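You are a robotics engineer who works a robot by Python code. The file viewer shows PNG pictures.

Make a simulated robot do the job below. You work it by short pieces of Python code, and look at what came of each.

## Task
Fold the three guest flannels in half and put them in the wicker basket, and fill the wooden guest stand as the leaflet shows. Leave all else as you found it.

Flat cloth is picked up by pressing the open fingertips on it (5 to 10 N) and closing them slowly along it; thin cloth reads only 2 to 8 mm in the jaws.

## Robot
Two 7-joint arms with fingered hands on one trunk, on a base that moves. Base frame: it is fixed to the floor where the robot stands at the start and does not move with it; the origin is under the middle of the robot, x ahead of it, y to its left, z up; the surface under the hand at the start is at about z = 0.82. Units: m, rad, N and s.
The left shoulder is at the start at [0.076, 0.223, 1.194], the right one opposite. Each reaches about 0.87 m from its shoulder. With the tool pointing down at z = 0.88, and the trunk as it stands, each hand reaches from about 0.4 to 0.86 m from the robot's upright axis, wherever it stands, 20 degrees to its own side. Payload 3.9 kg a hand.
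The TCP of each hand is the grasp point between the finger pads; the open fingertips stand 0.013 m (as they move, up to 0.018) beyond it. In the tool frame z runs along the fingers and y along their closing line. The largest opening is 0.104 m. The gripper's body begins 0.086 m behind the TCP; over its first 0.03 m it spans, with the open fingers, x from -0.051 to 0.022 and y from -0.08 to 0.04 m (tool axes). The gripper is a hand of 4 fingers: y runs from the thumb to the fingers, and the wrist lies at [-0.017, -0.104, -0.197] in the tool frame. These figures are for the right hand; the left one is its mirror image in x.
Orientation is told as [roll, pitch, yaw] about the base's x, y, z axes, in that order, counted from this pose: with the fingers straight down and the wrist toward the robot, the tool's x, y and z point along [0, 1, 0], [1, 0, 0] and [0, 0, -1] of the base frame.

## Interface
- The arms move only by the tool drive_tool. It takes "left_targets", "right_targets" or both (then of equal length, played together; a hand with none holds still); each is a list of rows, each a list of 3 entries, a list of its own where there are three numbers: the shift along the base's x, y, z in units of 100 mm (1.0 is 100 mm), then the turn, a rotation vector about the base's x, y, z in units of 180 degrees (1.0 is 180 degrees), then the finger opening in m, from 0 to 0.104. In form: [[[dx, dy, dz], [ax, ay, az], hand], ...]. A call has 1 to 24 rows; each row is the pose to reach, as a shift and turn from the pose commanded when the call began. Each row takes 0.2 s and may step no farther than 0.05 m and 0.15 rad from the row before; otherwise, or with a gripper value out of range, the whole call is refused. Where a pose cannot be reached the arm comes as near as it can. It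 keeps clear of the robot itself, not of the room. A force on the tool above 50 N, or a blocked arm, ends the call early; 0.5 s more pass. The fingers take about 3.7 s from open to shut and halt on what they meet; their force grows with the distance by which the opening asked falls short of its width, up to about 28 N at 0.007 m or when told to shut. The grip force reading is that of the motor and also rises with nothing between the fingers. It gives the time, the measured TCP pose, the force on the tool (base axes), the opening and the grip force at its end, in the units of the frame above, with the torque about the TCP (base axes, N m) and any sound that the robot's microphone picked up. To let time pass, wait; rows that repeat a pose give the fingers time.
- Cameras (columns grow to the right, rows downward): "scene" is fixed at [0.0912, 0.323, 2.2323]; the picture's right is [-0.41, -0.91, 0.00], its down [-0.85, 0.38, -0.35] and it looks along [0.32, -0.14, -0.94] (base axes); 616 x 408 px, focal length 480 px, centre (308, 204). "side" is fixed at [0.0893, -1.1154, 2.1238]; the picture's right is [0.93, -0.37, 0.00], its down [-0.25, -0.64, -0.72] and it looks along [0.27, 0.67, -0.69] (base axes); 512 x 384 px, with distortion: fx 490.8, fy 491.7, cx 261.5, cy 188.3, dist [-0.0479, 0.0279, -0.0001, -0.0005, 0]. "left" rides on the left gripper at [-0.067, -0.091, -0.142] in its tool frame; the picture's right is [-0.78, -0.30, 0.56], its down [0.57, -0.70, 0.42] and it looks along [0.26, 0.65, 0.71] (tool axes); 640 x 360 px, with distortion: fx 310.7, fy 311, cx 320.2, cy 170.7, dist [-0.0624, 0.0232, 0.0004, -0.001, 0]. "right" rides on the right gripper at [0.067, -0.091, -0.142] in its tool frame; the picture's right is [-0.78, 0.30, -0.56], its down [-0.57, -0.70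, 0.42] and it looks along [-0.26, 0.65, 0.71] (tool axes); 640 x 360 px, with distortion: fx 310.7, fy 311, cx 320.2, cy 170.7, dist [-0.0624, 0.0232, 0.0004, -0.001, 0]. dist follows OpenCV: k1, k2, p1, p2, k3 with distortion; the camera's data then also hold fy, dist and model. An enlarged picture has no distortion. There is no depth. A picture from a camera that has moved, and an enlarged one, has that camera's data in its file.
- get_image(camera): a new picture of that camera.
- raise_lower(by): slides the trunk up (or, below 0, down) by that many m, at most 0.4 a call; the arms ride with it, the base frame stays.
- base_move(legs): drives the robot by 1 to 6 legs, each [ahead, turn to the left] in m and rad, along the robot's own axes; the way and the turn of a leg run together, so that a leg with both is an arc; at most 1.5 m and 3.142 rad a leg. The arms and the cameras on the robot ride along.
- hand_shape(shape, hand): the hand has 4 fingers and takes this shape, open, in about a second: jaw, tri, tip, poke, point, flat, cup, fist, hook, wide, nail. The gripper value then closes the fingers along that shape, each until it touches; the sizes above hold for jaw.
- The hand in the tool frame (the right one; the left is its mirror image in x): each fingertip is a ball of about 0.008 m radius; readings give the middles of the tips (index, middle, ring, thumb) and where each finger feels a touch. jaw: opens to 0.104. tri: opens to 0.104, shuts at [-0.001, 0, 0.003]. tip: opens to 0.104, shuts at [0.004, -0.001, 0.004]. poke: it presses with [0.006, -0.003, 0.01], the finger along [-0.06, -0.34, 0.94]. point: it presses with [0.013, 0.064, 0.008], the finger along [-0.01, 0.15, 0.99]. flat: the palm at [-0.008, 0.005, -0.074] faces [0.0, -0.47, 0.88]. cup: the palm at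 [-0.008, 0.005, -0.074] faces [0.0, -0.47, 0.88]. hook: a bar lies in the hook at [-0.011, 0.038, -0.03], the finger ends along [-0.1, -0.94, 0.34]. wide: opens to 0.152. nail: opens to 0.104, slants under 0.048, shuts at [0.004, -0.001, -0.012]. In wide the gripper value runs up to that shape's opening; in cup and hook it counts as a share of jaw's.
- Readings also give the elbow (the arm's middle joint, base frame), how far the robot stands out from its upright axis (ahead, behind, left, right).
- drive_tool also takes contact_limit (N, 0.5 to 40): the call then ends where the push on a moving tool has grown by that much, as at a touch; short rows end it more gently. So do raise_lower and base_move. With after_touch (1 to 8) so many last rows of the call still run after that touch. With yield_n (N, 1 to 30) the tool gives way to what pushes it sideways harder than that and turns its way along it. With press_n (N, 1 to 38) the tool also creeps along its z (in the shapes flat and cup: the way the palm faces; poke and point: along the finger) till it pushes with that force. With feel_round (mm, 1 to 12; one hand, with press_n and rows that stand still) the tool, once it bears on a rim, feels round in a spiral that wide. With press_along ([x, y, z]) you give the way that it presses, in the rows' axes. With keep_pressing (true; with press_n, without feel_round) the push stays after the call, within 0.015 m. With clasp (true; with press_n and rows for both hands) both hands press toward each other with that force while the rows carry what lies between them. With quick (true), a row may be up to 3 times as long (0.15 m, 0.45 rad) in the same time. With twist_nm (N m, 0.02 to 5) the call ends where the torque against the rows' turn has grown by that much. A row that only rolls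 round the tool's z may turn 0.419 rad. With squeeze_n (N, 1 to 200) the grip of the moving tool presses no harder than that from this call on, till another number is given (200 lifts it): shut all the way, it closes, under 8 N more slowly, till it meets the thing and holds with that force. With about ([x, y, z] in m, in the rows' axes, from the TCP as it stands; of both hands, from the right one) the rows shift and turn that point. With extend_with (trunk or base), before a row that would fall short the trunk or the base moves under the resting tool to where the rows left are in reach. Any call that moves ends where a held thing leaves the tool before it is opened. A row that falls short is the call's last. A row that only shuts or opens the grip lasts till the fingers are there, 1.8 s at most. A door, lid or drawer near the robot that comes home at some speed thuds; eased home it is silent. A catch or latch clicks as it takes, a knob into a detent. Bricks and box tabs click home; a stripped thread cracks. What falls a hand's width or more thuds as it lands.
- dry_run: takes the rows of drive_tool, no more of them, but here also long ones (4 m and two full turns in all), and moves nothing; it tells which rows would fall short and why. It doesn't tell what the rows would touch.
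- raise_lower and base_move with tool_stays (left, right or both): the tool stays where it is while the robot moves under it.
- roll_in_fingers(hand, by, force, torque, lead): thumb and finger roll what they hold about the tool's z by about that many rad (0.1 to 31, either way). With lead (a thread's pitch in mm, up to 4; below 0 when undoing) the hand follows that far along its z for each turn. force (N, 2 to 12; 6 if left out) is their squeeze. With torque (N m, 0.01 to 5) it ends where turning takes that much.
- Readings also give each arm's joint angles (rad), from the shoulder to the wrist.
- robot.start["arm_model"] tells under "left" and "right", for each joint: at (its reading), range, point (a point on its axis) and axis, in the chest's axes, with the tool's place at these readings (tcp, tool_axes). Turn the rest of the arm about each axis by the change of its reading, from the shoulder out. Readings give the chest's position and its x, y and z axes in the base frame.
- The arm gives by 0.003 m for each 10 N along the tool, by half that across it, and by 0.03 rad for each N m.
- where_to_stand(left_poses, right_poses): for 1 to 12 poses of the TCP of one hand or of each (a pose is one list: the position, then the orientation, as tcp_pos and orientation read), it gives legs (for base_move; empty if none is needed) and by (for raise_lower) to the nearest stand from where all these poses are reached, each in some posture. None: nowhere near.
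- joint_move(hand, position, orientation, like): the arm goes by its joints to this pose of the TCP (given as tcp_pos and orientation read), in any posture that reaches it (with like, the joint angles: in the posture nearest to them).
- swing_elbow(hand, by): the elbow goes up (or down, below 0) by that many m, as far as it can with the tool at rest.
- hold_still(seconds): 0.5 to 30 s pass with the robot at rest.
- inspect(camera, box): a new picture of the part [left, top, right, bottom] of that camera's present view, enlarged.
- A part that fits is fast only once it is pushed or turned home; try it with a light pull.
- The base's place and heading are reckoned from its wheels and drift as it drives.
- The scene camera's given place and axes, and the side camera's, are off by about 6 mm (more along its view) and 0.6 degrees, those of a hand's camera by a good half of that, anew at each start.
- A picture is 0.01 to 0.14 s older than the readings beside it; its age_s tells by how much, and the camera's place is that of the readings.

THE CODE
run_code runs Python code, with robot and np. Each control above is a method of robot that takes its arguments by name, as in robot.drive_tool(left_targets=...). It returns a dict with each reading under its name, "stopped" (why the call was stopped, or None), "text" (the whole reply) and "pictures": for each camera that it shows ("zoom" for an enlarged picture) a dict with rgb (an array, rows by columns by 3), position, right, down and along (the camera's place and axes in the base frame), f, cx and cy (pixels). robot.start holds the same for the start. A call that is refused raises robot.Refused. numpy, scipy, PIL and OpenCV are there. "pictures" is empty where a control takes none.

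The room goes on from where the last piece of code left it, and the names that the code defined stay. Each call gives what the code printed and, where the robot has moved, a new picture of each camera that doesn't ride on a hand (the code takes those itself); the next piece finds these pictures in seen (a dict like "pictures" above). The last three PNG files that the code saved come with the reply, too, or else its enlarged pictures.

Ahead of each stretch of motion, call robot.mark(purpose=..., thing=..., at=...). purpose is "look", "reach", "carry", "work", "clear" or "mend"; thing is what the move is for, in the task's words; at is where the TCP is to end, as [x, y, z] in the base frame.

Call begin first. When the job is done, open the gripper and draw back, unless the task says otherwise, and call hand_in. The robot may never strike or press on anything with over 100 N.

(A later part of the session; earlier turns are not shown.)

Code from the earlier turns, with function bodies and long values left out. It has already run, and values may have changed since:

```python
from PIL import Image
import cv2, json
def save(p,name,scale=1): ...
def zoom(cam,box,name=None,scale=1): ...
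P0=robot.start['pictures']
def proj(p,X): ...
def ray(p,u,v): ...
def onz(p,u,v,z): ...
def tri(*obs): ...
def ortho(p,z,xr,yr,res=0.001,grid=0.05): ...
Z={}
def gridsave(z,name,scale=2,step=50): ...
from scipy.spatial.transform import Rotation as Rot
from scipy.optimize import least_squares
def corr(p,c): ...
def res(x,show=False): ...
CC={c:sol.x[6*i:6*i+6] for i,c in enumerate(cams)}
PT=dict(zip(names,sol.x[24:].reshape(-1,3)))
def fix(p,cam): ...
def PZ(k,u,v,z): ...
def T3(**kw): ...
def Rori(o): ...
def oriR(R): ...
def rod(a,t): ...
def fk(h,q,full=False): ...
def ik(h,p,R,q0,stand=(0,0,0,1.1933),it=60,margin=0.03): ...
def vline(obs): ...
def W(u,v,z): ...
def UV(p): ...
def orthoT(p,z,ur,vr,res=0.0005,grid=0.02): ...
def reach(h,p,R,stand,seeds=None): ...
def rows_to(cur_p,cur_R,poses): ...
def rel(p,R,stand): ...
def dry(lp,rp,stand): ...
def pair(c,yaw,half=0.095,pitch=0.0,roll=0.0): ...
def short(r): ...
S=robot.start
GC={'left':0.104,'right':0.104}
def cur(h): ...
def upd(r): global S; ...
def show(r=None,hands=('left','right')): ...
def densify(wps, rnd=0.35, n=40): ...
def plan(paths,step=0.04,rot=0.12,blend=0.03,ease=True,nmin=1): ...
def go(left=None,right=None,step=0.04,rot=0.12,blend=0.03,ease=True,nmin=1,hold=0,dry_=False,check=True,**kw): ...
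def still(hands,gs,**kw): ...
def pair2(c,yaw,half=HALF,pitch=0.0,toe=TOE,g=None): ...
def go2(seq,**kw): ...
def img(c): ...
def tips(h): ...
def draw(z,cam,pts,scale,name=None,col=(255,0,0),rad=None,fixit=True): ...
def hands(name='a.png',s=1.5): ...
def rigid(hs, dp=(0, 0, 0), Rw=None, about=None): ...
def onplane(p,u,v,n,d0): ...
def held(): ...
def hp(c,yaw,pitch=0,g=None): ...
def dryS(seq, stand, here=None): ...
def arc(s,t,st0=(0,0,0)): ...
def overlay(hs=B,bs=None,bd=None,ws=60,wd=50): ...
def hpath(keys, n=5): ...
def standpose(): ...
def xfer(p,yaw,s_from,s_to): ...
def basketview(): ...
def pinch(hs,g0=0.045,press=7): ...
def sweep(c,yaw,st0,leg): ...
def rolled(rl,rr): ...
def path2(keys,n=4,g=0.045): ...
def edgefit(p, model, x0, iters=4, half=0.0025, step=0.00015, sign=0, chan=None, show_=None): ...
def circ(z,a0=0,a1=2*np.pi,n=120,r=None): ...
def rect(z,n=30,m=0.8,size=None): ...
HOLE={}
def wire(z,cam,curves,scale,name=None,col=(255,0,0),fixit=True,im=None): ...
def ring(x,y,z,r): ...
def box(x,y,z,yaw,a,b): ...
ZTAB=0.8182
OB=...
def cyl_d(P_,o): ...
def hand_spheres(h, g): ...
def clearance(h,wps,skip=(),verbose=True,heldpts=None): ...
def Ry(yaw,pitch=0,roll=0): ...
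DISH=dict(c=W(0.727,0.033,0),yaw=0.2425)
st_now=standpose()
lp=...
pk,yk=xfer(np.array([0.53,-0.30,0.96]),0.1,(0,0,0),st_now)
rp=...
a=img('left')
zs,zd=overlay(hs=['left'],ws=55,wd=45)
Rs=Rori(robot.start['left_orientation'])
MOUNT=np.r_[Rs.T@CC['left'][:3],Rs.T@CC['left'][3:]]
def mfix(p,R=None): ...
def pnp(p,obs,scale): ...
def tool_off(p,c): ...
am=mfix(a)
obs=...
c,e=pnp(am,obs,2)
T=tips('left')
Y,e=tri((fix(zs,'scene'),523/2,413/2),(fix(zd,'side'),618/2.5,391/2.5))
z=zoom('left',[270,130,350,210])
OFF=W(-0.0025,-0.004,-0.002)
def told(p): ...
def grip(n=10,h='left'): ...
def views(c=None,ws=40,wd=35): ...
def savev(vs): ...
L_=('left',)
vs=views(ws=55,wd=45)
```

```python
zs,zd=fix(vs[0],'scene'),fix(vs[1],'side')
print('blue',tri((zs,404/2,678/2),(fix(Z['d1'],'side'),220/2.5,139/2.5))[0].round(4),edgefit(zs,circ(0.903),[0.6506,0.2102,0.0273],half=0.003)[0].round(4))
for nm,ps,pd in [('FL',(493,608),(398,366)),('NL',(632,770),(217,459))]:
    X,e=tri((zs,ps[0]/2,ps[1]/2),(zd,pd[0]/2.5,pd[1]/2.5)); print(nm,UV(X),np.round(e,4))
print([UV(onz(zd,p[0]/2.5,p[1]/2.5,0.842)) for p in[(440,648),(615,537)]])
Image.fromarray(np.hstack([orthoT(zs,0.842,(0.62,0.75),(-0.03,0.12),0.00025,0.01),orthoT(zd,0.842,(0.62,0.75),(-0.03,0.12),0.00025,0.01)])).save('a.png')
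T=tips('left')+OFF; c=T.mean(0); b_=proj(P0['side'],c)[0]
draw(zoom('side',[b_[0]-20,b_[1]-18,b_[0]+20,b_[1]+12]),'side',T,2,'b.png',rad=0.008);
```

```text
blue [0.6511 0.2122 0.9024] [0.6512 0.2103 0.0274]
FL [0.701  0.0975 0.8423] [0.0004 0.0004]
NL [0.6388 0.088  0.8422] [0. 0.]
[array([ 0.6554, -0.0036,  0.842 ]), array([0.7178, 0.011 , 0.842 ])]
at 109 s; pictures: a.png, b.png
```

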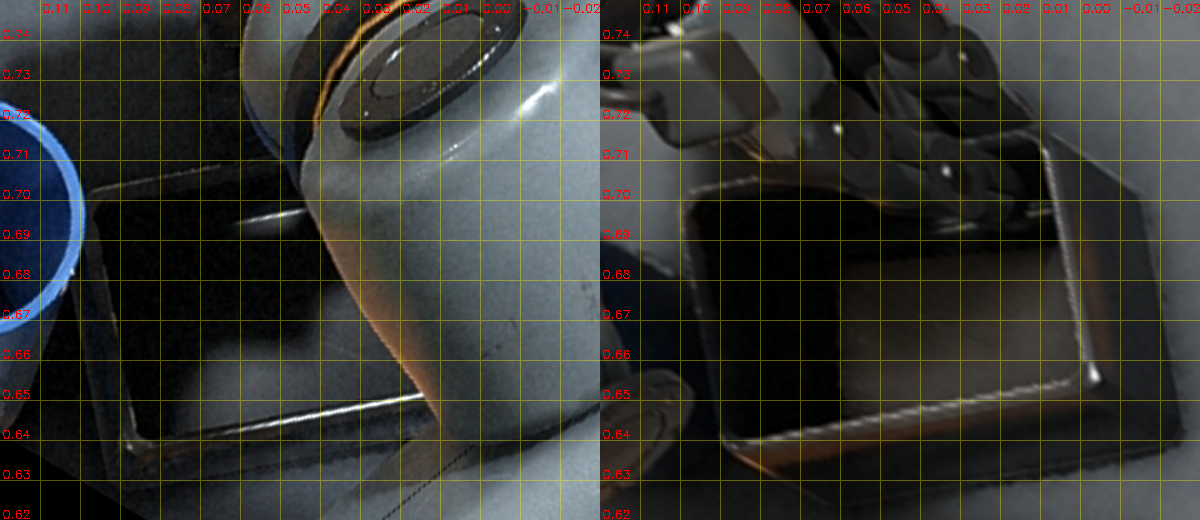

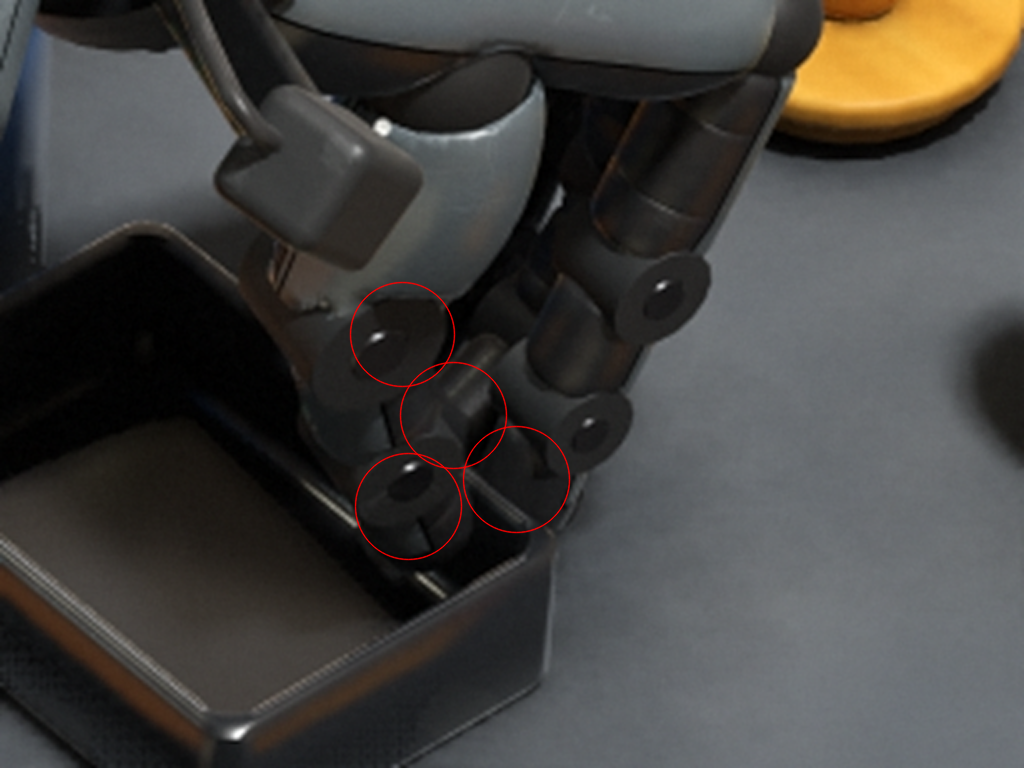

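```python
DISH=dict(c=W(0.678,0.0475,0),yaw=0.289); Rd=Ry(DISH['yaw'],-0.025); gp=DISH['c']+W(0,-0.003,0)
p0,R0_=cur('left')
wp=[(p0+W(-0.004,0,0.012),R0_,0.02),(p0+W(-0.012,0,0.03),R0_,0.082),(told(gp+[0,0,0.872]),Rd,0.082),(told(gp+[0,0,0.837]),Rd,0.082)]
clearance('left',[(w[0]+OFF,w[1],w[2]) for w in wp])
robot.mark(purpose='mend',thing='soap dish',at=[float(x) for x in wp[-1][0]])
r=still(L_,[0.016]); r=go(wp[:3],step=0.008,blend=0.005); show(hands=L_)
if S['left_finger_gap']<0.078: r=still(L_,[0.082])
r=go(wp[3:],step=0.015); show(hands=L_); print(S['left_fingertips']); vs=views(ws=55,wd=35); savev(vs)
```

```text
left {'hand-blue': 0.019, 'hand-yellow': 0.025, 'ikerr': 0.0} elbow [0.282 0.307 0.97 ] q [-0.42  0.61  0.03  2.22 -0.   -1.42  1.12]
t 113.5 stopped None base [0.0786, -0.0206, -0.61] chest [0.081, -0.0219, 1.1944]
left uv [0.6808 0.0486 0.8738] xyz [0.6709, 0.1254, 0.8738] ori [-0.003, -0.019, 0.288] F [0.0, 0.0, -0.3] gap 0.0843 gf 0.0 elb [0.2931, 0.3112, 0.9751] q [-0.405, 0.639, 0.105, 2.288, 0.082, -1.506, 1.08]
  > left joints allow a turn about the tool's z of: [4.363, -0.698]
t 114.7 stopped None base [0.0786, -0.0206, -0.61] chest [0.0809, -0.0218, 1.1944]
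left uv [0.6796 0.0482 0.8385] xyz [0.6698, 0.1248, 0.8385] ori [0.005, -0.023, 0.286] F [0.0, 0.3, -0.1] gap 0.0843 gf 0.0 elb [0.282, 0.308, 0.9709] q [-0.426, 0.611, 0.045, 2.218, 0.01, -1.417, 1.105]
  > left joints allow a turn about the tool's z of: [4.363, -3.316]
[[-0.0114, 0.0477, 0.0036], [0.0109, 0.0487, 0.0039], [0.0339, 0.0496, 0.001], [0.0, -0.0498, 0.0024]]
at 115 s; pictures: scene, side, a.png, b.png, c.png
```

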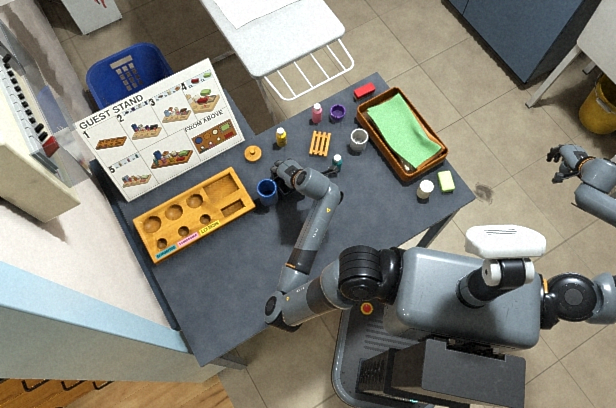

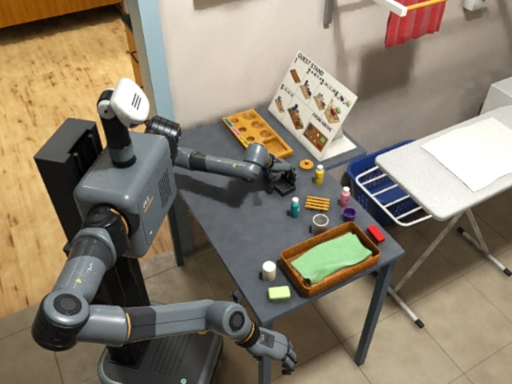

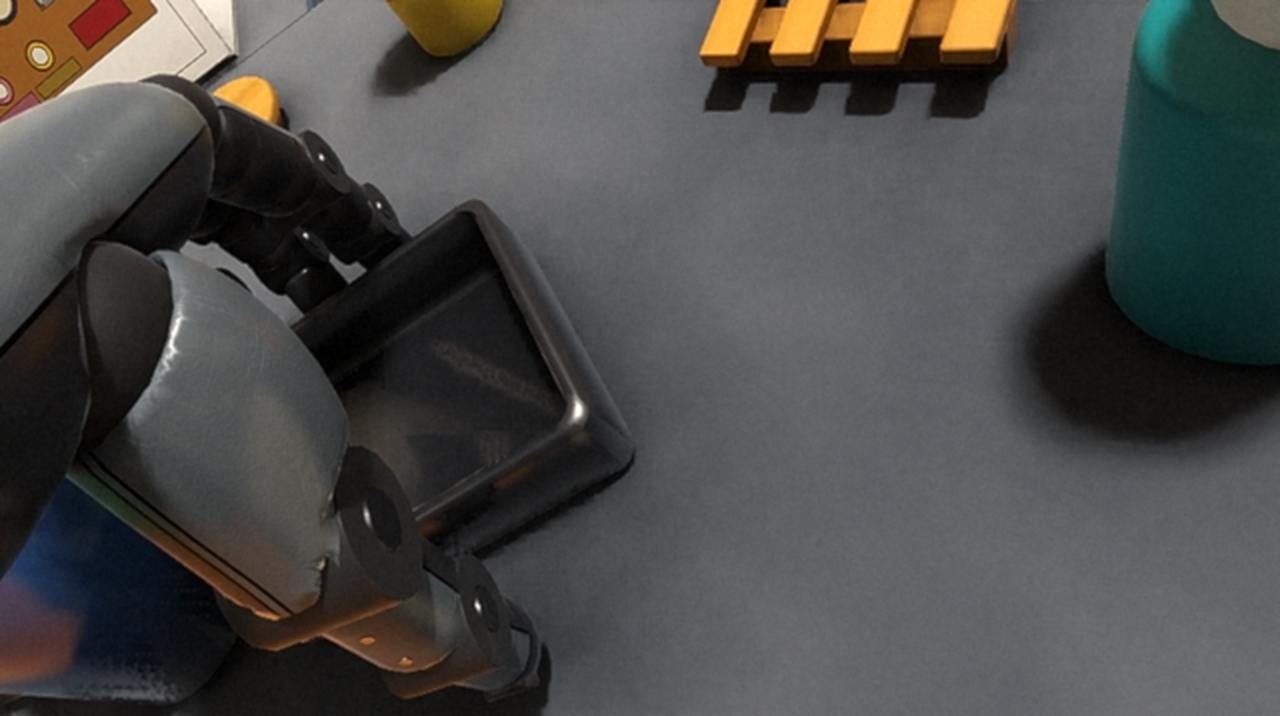

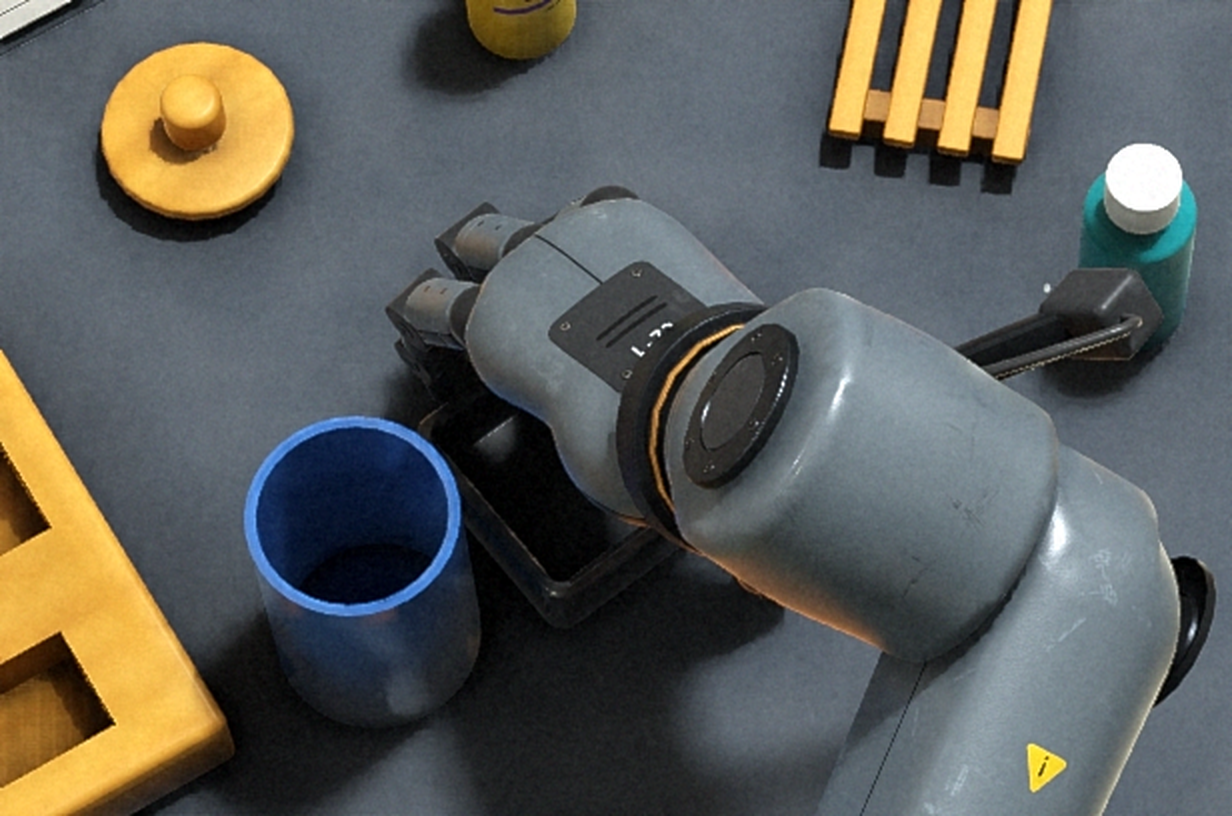

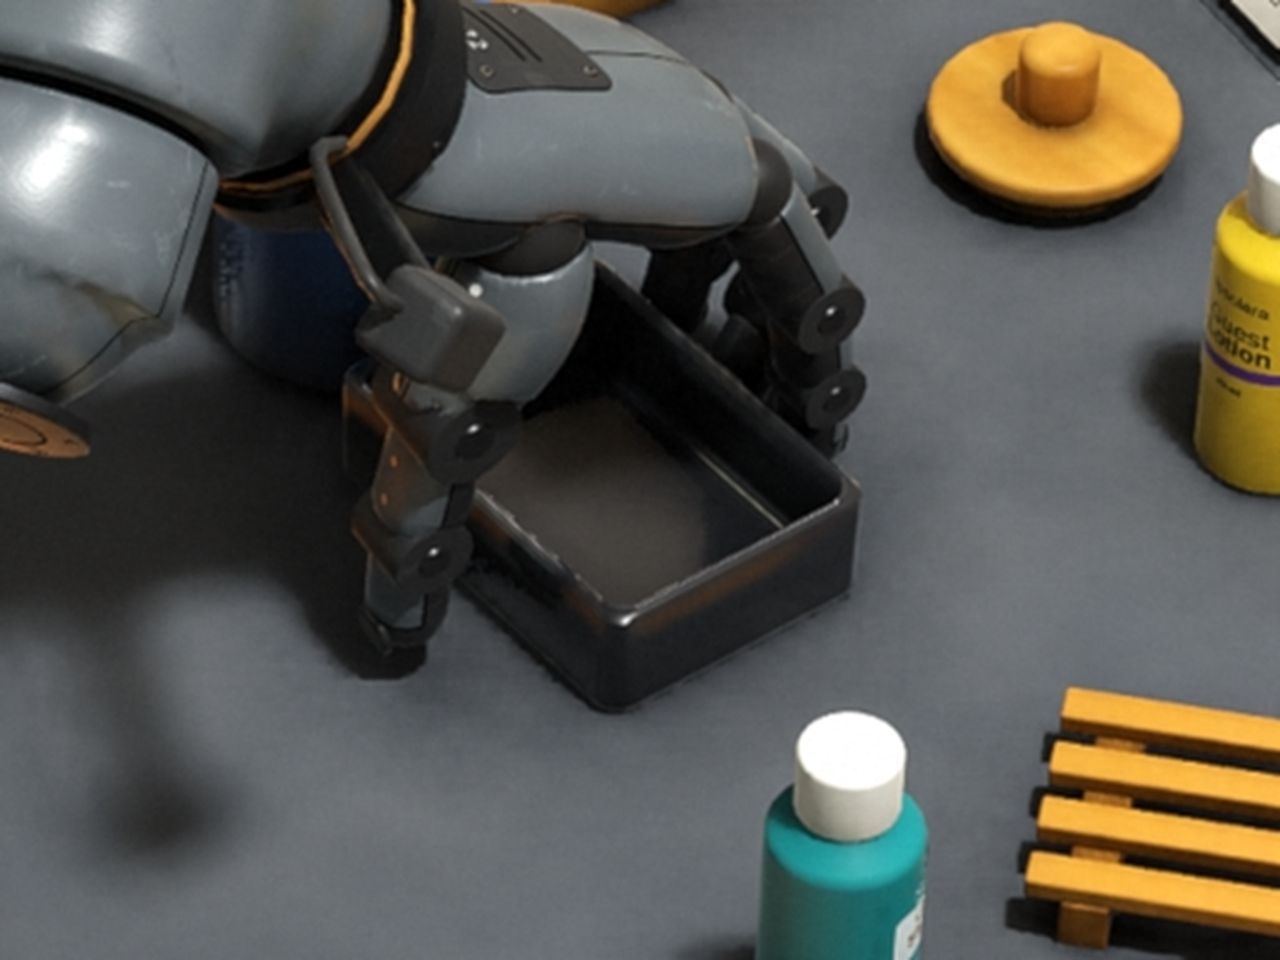

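```python
def grip(g,n=8,h='left',rows=2):
    r=upd(robot.drive_tool(**{h+'_targets':[[[0,0,0],[0,0,0],float(g)]]*rows},squeeze_n=n)); GC[h]=float(g); return r
zd=fix(vs[1],'side'); print([UV(onz(zd,p[0]/2.5,p[1]/2.5,0.842)) for p in[(622,622),(858,482)]])
r=grip(0.056,8); show(hands=L_); print(S['left_fingertips']); vs=views(ws=55,wd=35); savev(vs)
```

```text
[array([6.592e-01, 4.000e-04, 8.420e-01]), array([0.7233, 0.0132, 0.842 ])]
t 116.2 stopped None base [0.0786, -0.0206, -0.61] chest [0.081, -0.0218, 1.1944]
left uv [0.6797 0.0482 0.8385] xyz [0.6699, 0.1248, 0.8385] ori [0.005, -0.023, 0.286] F [0.0, 0.1, 0.1] gap 0.0656 gf 8.0 elb [0.282, 0.308, 0.9709] q [-0.426, 0.609, 0.045, 2.218, 0.009, -1.417, 1.105]
  > left_touch: [[-0.0103, 0.0329, 0.0037], [0.0114, 0.0325, 0.0048], [0.0326, 0.0319, 0.0006], [0.0003, -0.0353, 0.0031]]
  > left joints allow a turn about the tool's z of: [4.363, -3.316]
[[-0.0099, 0.0385, 0.0036], [0.0106, 0.039, 0.0046], [0.0329, 0.0375, 0.0005], [-0.0006, -0.042, 0.0028]]
at 116 s; pictures: scene, side, a.png, b.png, c.png
```

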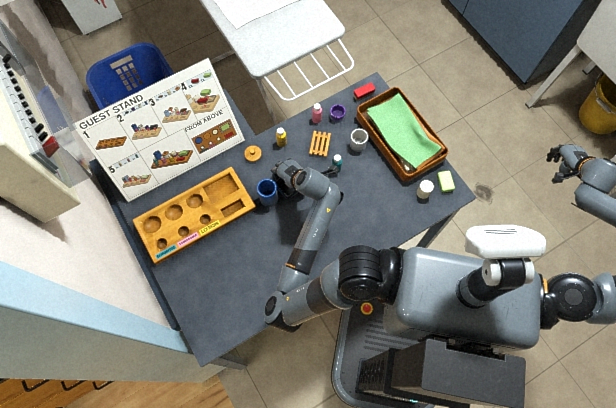

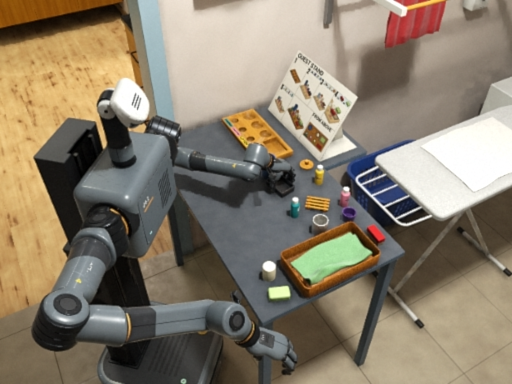

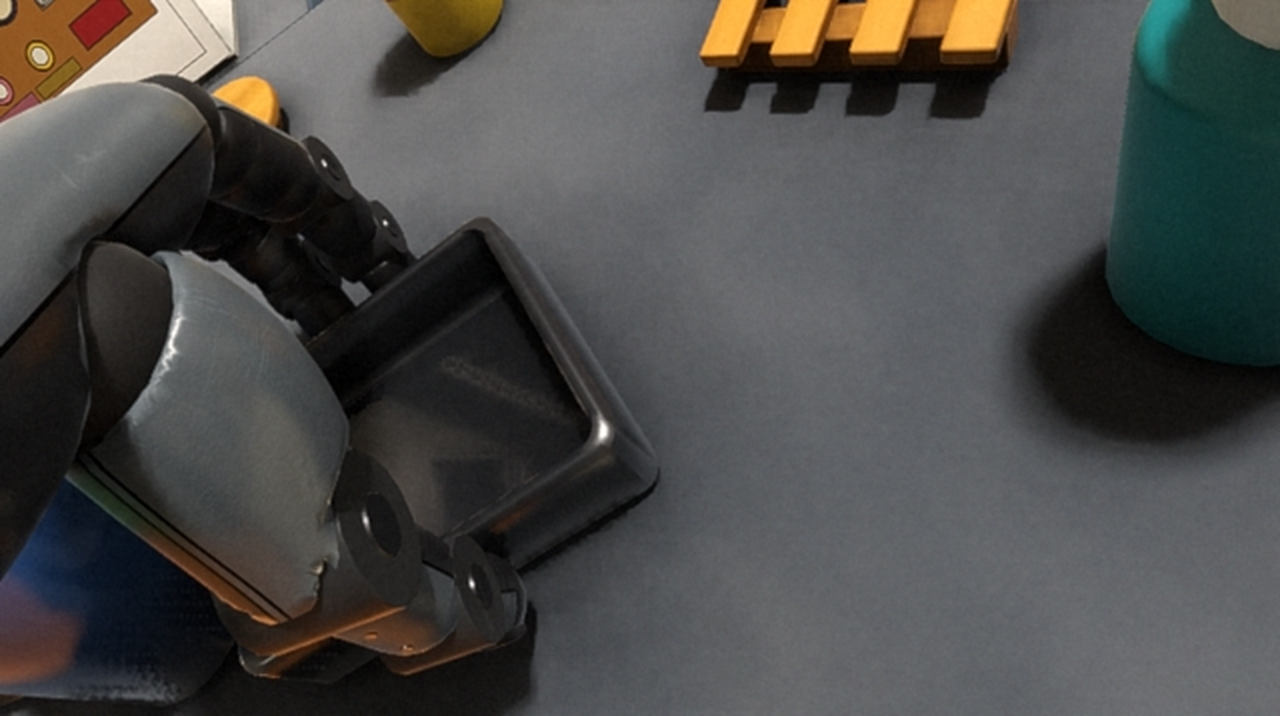

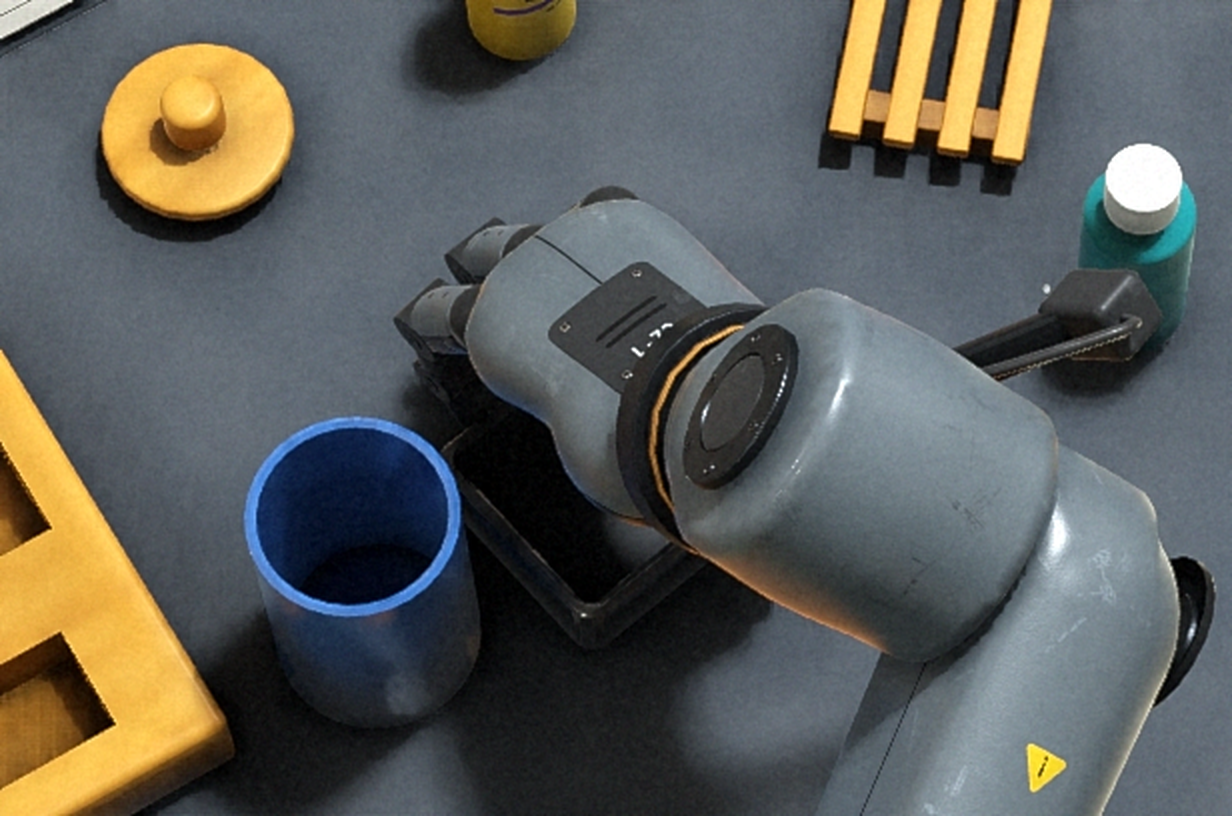

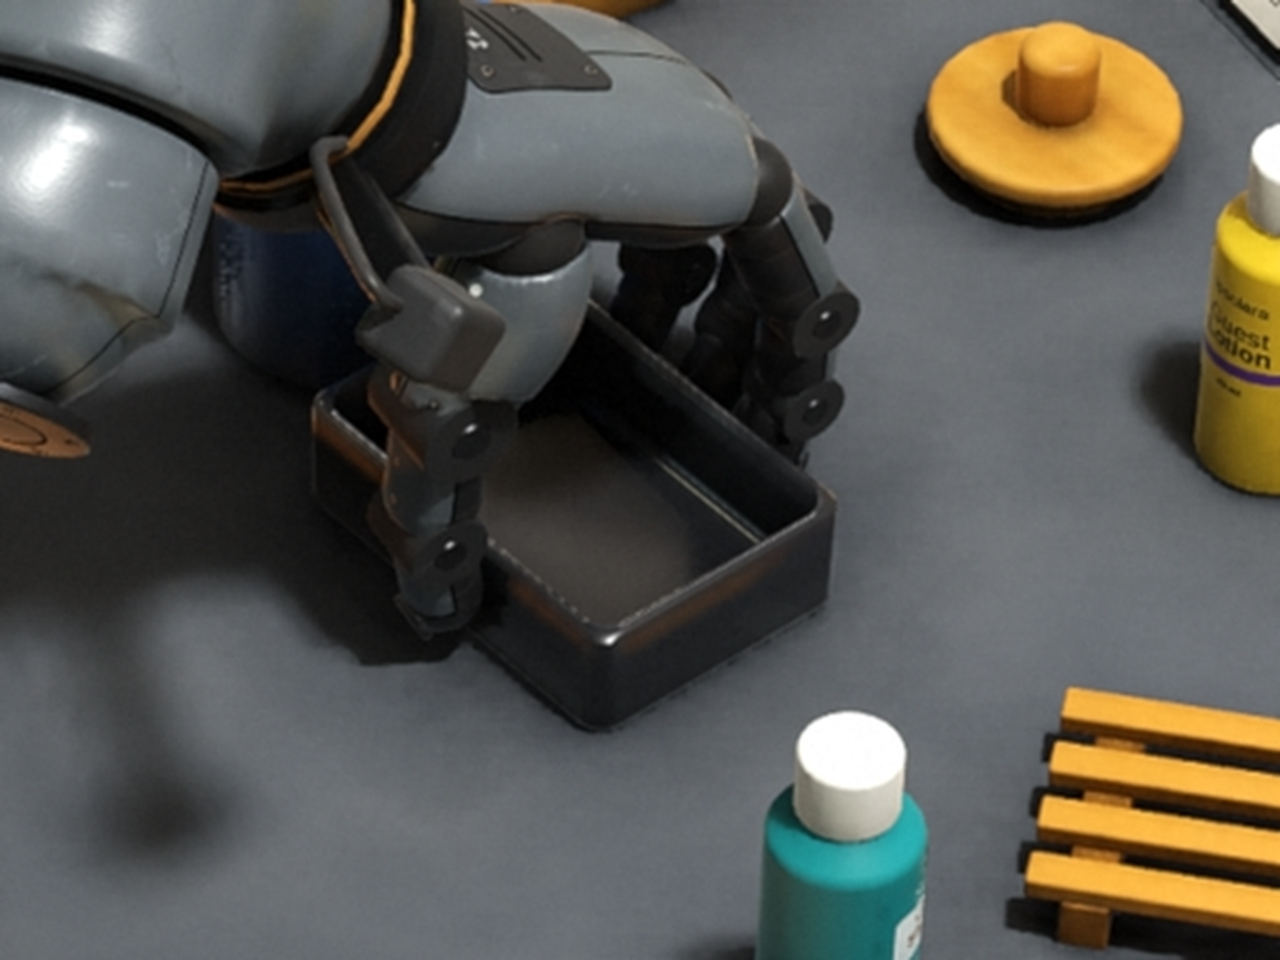

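```python
from scipy.spatial import ConvexHull
def m_box(a,b,z0,z1,rc=0.004,re=0.001):
    pts=[]
    for sx,sy,a0 in[(1,1,0),(-1,1,90),(-1,-1,180),(1,-1,270)]:
        for an in np.radians(a0+np.linspace(0,90,6)):
            for ph in np.radians([0,30,60,90]):
                rr=rc-re+re*np.cos(ph)
                for z in (z1-re+re*np.sin(ph),z0+re-re*np.sin(ph)): pts.append([sx*(a/2-rc)+rr*np.cos(an),sy*(b/2-rc)+rr*np.sin(an),z])
    return np.array(pts)
def m_rev(prof,n=64):
    an=np.linspace(0,2*np.pi,n,endpoint=False); return np.array([[r_*np.cos(t),r_*np.sin(t),z] for r_,z in prof for t in an])
def m_cyl(r_,h,re=0.001): return m_rev([(r_-re,0),(r_-0.3*re,0.3*re),(r_,re),(r_,h-re),(r_-0.3*re,h-0.3*re),(r_-re,h)])
def Rpose(x): return Rot.from_rotvec([x[4],x[5],0]).as_matrix()@rod([0,0,1],x[3])
def place(M,x): return M@Rpose(x).T+x[:3]
def occluders(h='left',extra=0.002):
    p,R=cur(h); Hs=hand_spheres(h,S[h+'_finger_gap']); C=p+OFF+Hs[:,:3]@R.T; rr=Hs[:,3]+extra
    q,e,pts=ik(h,p,R,np.array(S[h+'_joint angles']),(*standpose(),S['chest position'][2]),margin=0); t=np.linspace(0,1,14)[:,None]
    A=np.vstack([pts[3]+(pts[5]-pts[3])*t,pts[6]]); return np.vstack([C,A]),np.r_[rr,np.full(13,0.048),0.07,0.05]
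def others(skip):
    C=[];rr=[]
    for k,o in OB.items():
        if k in skip: continue
        for z in np.arange(0.83,o[3]+0.001,0.008): C.append([o[0],o[1],z]); rr.append(o[2]+0.001)
    return np.array(C),np.array(rr)
def hidden(p,X,C,rr):
    o=np.array(p['position']); D=X-o; L=np.linalg.norm(D,axis=1); D=D/L[:,None]; Wc=C-o; ok=np.linalg.norm(Wc,axis=1)>rr+0.012; Wc=Wc[ok]; rr=rr[ok]
    t=D@Wc.T; d2=(Wc**2).sum(1)[None]-t**2; return ((d2<rr[None]**2)&(t-0.5*rr[None]<L[:,None])&(t>0)).any(1)
def sil(p,M,x,ds=5):
    Xw=place(M,x); uv=proj(p,Xw); hv=ConvexHull(uv).vertices; I=[];Nn=[];cen=uv.mean(0)
    seg=[(hv[i],hv[(i+1)%len(hv)]) for i in range(len(hv))]; Ls=np.array([np.linalg.norm(uv[b]-uv[a]) for a,b in seg]); cs=np.r_[0,np.cumsum(Ls)]
    for s in np.arange(0,cs[-1],ds):
        i=min(np.searchsorted(cs,s,'right')-1,len(seg)-1); a,b=seg[i]; f=(s-cs[i])/max(Ls[i],1e-9); t=(uv[b]-uv[a])/max(Ls[i],1e-9); n=np.array([t[1],-t[0]])
        if n@(uv[a]-cen)<0: n=-n
        I.append(M[a]*(1-f)+M[b]*f); Nn.append(n)
    return np.array(I),np.array(Nn)
def find_edges(p,uv,Nn,hpx,im=None):
    im=cv2.GaussianBlur(np.sqrt(p['rgb'].astype(np.float32))*16,(0,0),1.0) if im is None else im
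    ts=np.arange(-hpx,hpx+1e-9,0.25); tn=np.stack([-Nn[:,1],Nn[:,0]],1); sm=0
    for o in(-1.5,0,1.5):
        Q=uv[:,None]+o*tn[:,None]+ts[None,:,None]*Nn[:,None]-0.5; sm=sm+cv2.remap(im,Q[...,0].astype(np.float32),Q[...,1].astype(np.float32),cv2.INTER_LINEAR)/3
    g=np.linalg.norm(sm[:,4:]-sm[:,:-4],axis=2); ts=ts[2:-2]; k=(g*np.exp(-0.3*(ts/hpx)**2)).argmax(1); w=g[np.arange(len(k)),k]; w=np.where((k==0)|(k==len(ts)-1),0,w)
    H,Wd=im.shape[:2]; w=np.where((uv[:,0]>hpx)&(uv[:,0]<Wd-hpx)&(uv[:,1]>hpx)&(uv[:,1]<H-hpx),w,0)
    return uv+ts[k][:,None]*Nn,np.clip((w-3)/8,0,1)
def fit_obj(pics,M,x0,sig=(0.004,0.004,0.002,0.03,0.02,0.02),half=0.003,skip=(),iters=4,keep=None,draw_=None,occ=True):
    x0=np.array(x0,float); x=x0.copy(); sig=np.array(sig); C1,r1=occluders(); C2,r2=others(skip); C=np.vstack([C1,C2]); rr=np.r_[r1,r2]
    for it in range(iters):
        obs=[]
        for p in pics:
            I,Nn=sil(p,M,x); Xw=place(I,x); ppm=p['f']/((x[:3]-p['position'])@p['along'])
            E,w=find_edges(p,proj(p,Xw),Nn,max(2.5,half*ppm))
            if occ: w=w*~hidden(p,Xw,C,rr)
            if keep is not None: w=w*keep(I,Xw)
            obs.append((p,I,Nn,E,w,ppm))
        def rs(y): return np.r_[np.concatenate([((proj(p,place(I,y))-E)*Nn).sum(1)/ppm*w/0.0004/np.sqrt(max(1,ppm/2500)) for p,I,Nn,E,w,ppm in obs])]
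        def tot(y): r_=rs(y); return np.r_[np.sign(r_)*np.sqrt(np.log1p(r_**2)),2*(y-x0)/sig]
        sol=least_squares(tot,x,x_scale=sig); x=sol.x; half=max(half*0.6,0.001)
    sd=2*np.sqrt(np.diag(np.linalg.inv(sol.jac.T@sol.jac+1e-9*np.eye(6))))
    if draw_:
        for (p,I,Nn,E,w,ppm),nm in zip(obs,draw_):
            if not nm: continue
            sc=2 if p['rgb'].shape[1]>600 else 2.5; im=cv2.resize(p['rgb'].astype(np.uint8),None,fx=sc,fy=sc,interpolation=cv2.INTER_CUBIC)
            for (a_,b_),ww in zip(proj(p,place(I,x))*sc,w): cv2.circle(im,(int(a_*16),int(b_*16)),24,(0,255,0) if ww>0.3 else(255,0,0),-1,cv2.LINE_AA,4)
            Image.fromarray(im).save(nm)
    return x,sd
MD=m_box(0.066,0.096,0,0.024,0.005,0.0012)
x,sd=fit_obj([fix(vs[1],'side'),fix(vs[0],'scene')],MD,[*W(0.676,0.047,ZTAB),0.29,0,0],sig=(0.004,0.004,0.0005,0.03,0.003,0.003),draw_=['c.png','b.png']); print(x.round(4),UV(x[:3]),sd.round(4))
```

```text
[ 0.6671  0.1252  0.8176  0.2929  0.0011 -0.    ] [0.677  0.0489 0.8176] [0.0003 0.0002 0.0003 0.0067 0.003  0.003 ]
at 116 s; pictures: c.png, b.png
```

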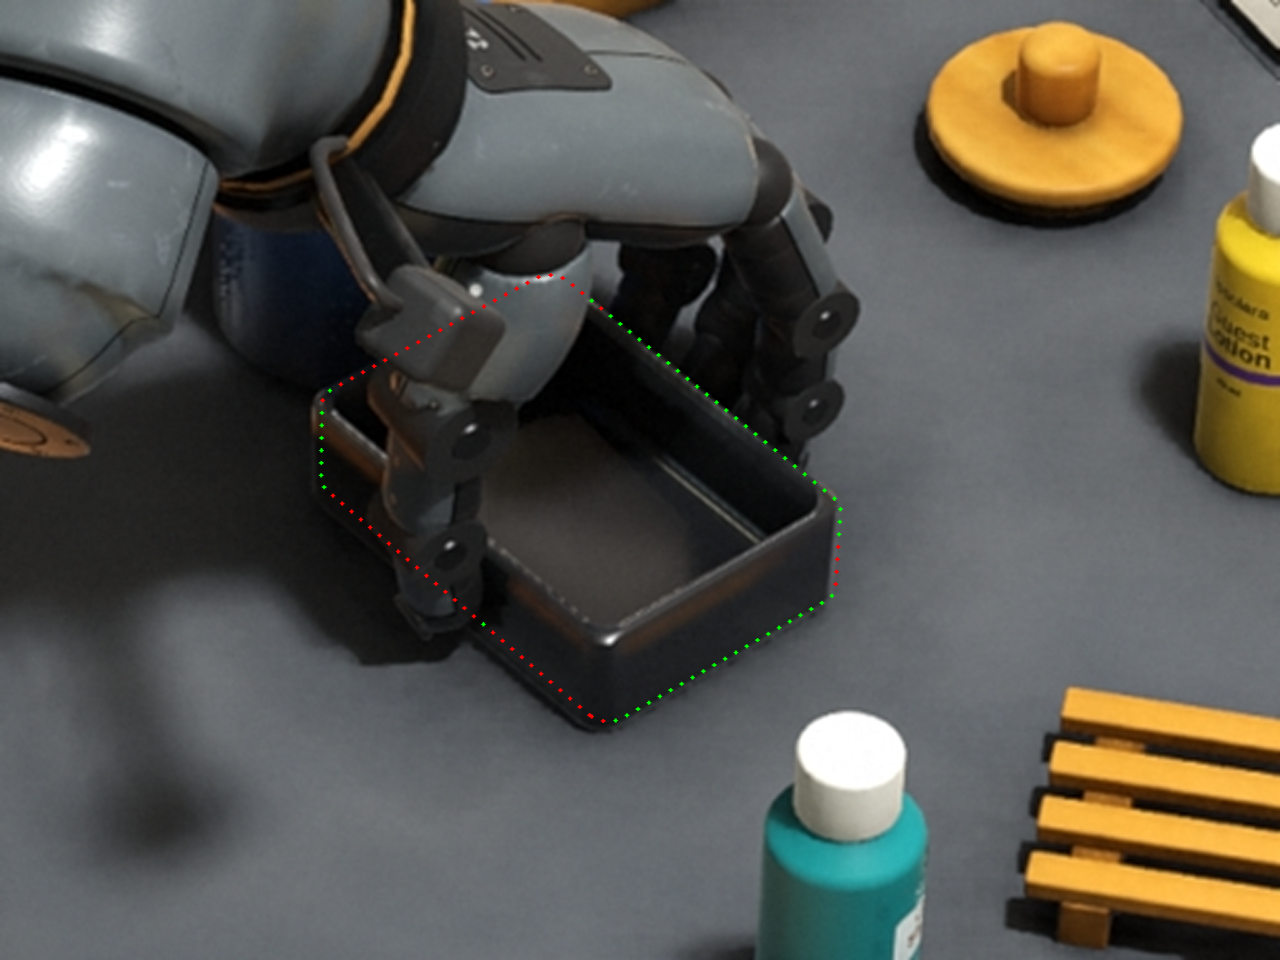

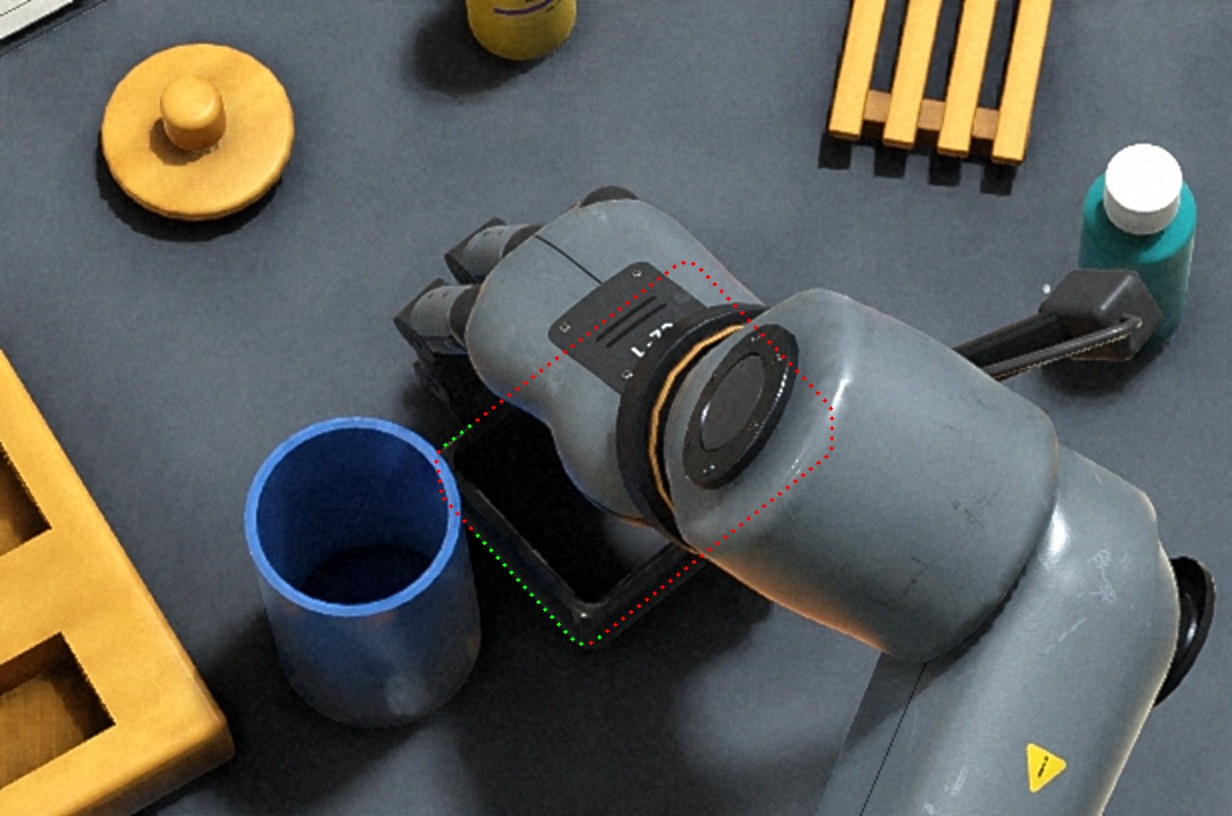

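```python
def set_held(x):
    global HELD
    p,R=cur('left'); HELD=(R.T@(x[:3]-(p+OFF)),R.T@Rpose(x))
def obj_now():
    p,R=cur('left'); Ro=R@HELD[1]; zc=Ro[:,2]; ax=np.cross([0,0,1],zc); rv=ax/max(np.linalg.norm(ax),1e-9)*np.arccos(np.clip(zc[2],-1,1)); Rz=Rot.from_rotvec(-rv).as_matrix()@Ro
    return np.r_[p+OFF+R@HELD[0],np.arctan2(Rz[1,0],Rz[0,0]),rv[:2]]
def tool_for(pos,yaw):
    R=rod([0,0,1],yaw)@HELD[1].T; return np.array(pos)-R@HELD[0]-OFF,R
def heldpts(M): return (M[::5]@HELD[1].T+HELD[0])
def chk(wp,M=None,skip=()):
    global S
    S0=S; S={**S,'left_tcp_pos':list(cur('left')[0]+OFF)}
    try: return clearance('left',[(w[0]+OFF,)+tuple(w[1:]) for w in wp],skip=skip,heldpts=None if M is None else heldpts(M))
    finally: S=S0
x[:3]+=W(-0.0012,0,0); x[2]=ZTAB; x[4:]=0; set_held(x); print(HELD[0].round(4))
Pk=HOLE['P']
wp=[tool_for(x[:3]+W(0.004,-0.002,0.03),x[3]),tool_for(x[:3]+W(0.03,0.0,0.10),x[3]-0.02),tool_for(W(0.76,0.16,0.922),0.17),tool_for([Pk[0],Pk[1],0.905],0.128),tool_for([Pk[0],Pk[1],0.8515],0.128)]
chk(wp,MD)
robot.mark(purpose='carry',thing='soap dish',at=[float(v) for v in tool_for([Pk[0],Pk[1],0.836],0.128)[0]])
r=go(wp,step=0.03,blend=0.02); show(hands=L_); vs=views(obj_now()[:3],ws=45,wd=30); savev(vs)
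```

```text
[ 0.0048 -0.001   0.0183]
left {'hand-blue': 0.028, 'held-blue': 0.014, 'ikerr': 0.0} elbow [0.281 0.336 0.997] q [-0.48  0.66  0.63  1.91  0.59 -1.16  0.38]
t 119.7 stopped None base [0.0786, -0.0206, -0.61] chest [0.0812, -0.0219, 1.1947]
left uv [0.7713 0.2526 0.8721] xyz [0.7377, 0.3383, 0.8721] ori [0.005, -0.026, 0.126] F [0.3, 0.2, -1.0] gap 0.0656 gf 8.5 elb [0.2828, 0.336, 0.998] q [-0.48, 0.663, 0.642, 1.901, 0.597, -1.159, 0.377]
  > left_touch: [[-0.0096, 0.0333, 0.0037], [0.0115, 0.0315, 0.0036], [0.0328, 0.0318, 0.001], [0.0009, -0.0349, 0.0023]]
  > left joints allow a turn about the tool's z of: [3.316, -3.316]
at 120 s; pictures: scene, side, a.png, b.png, c.png
```

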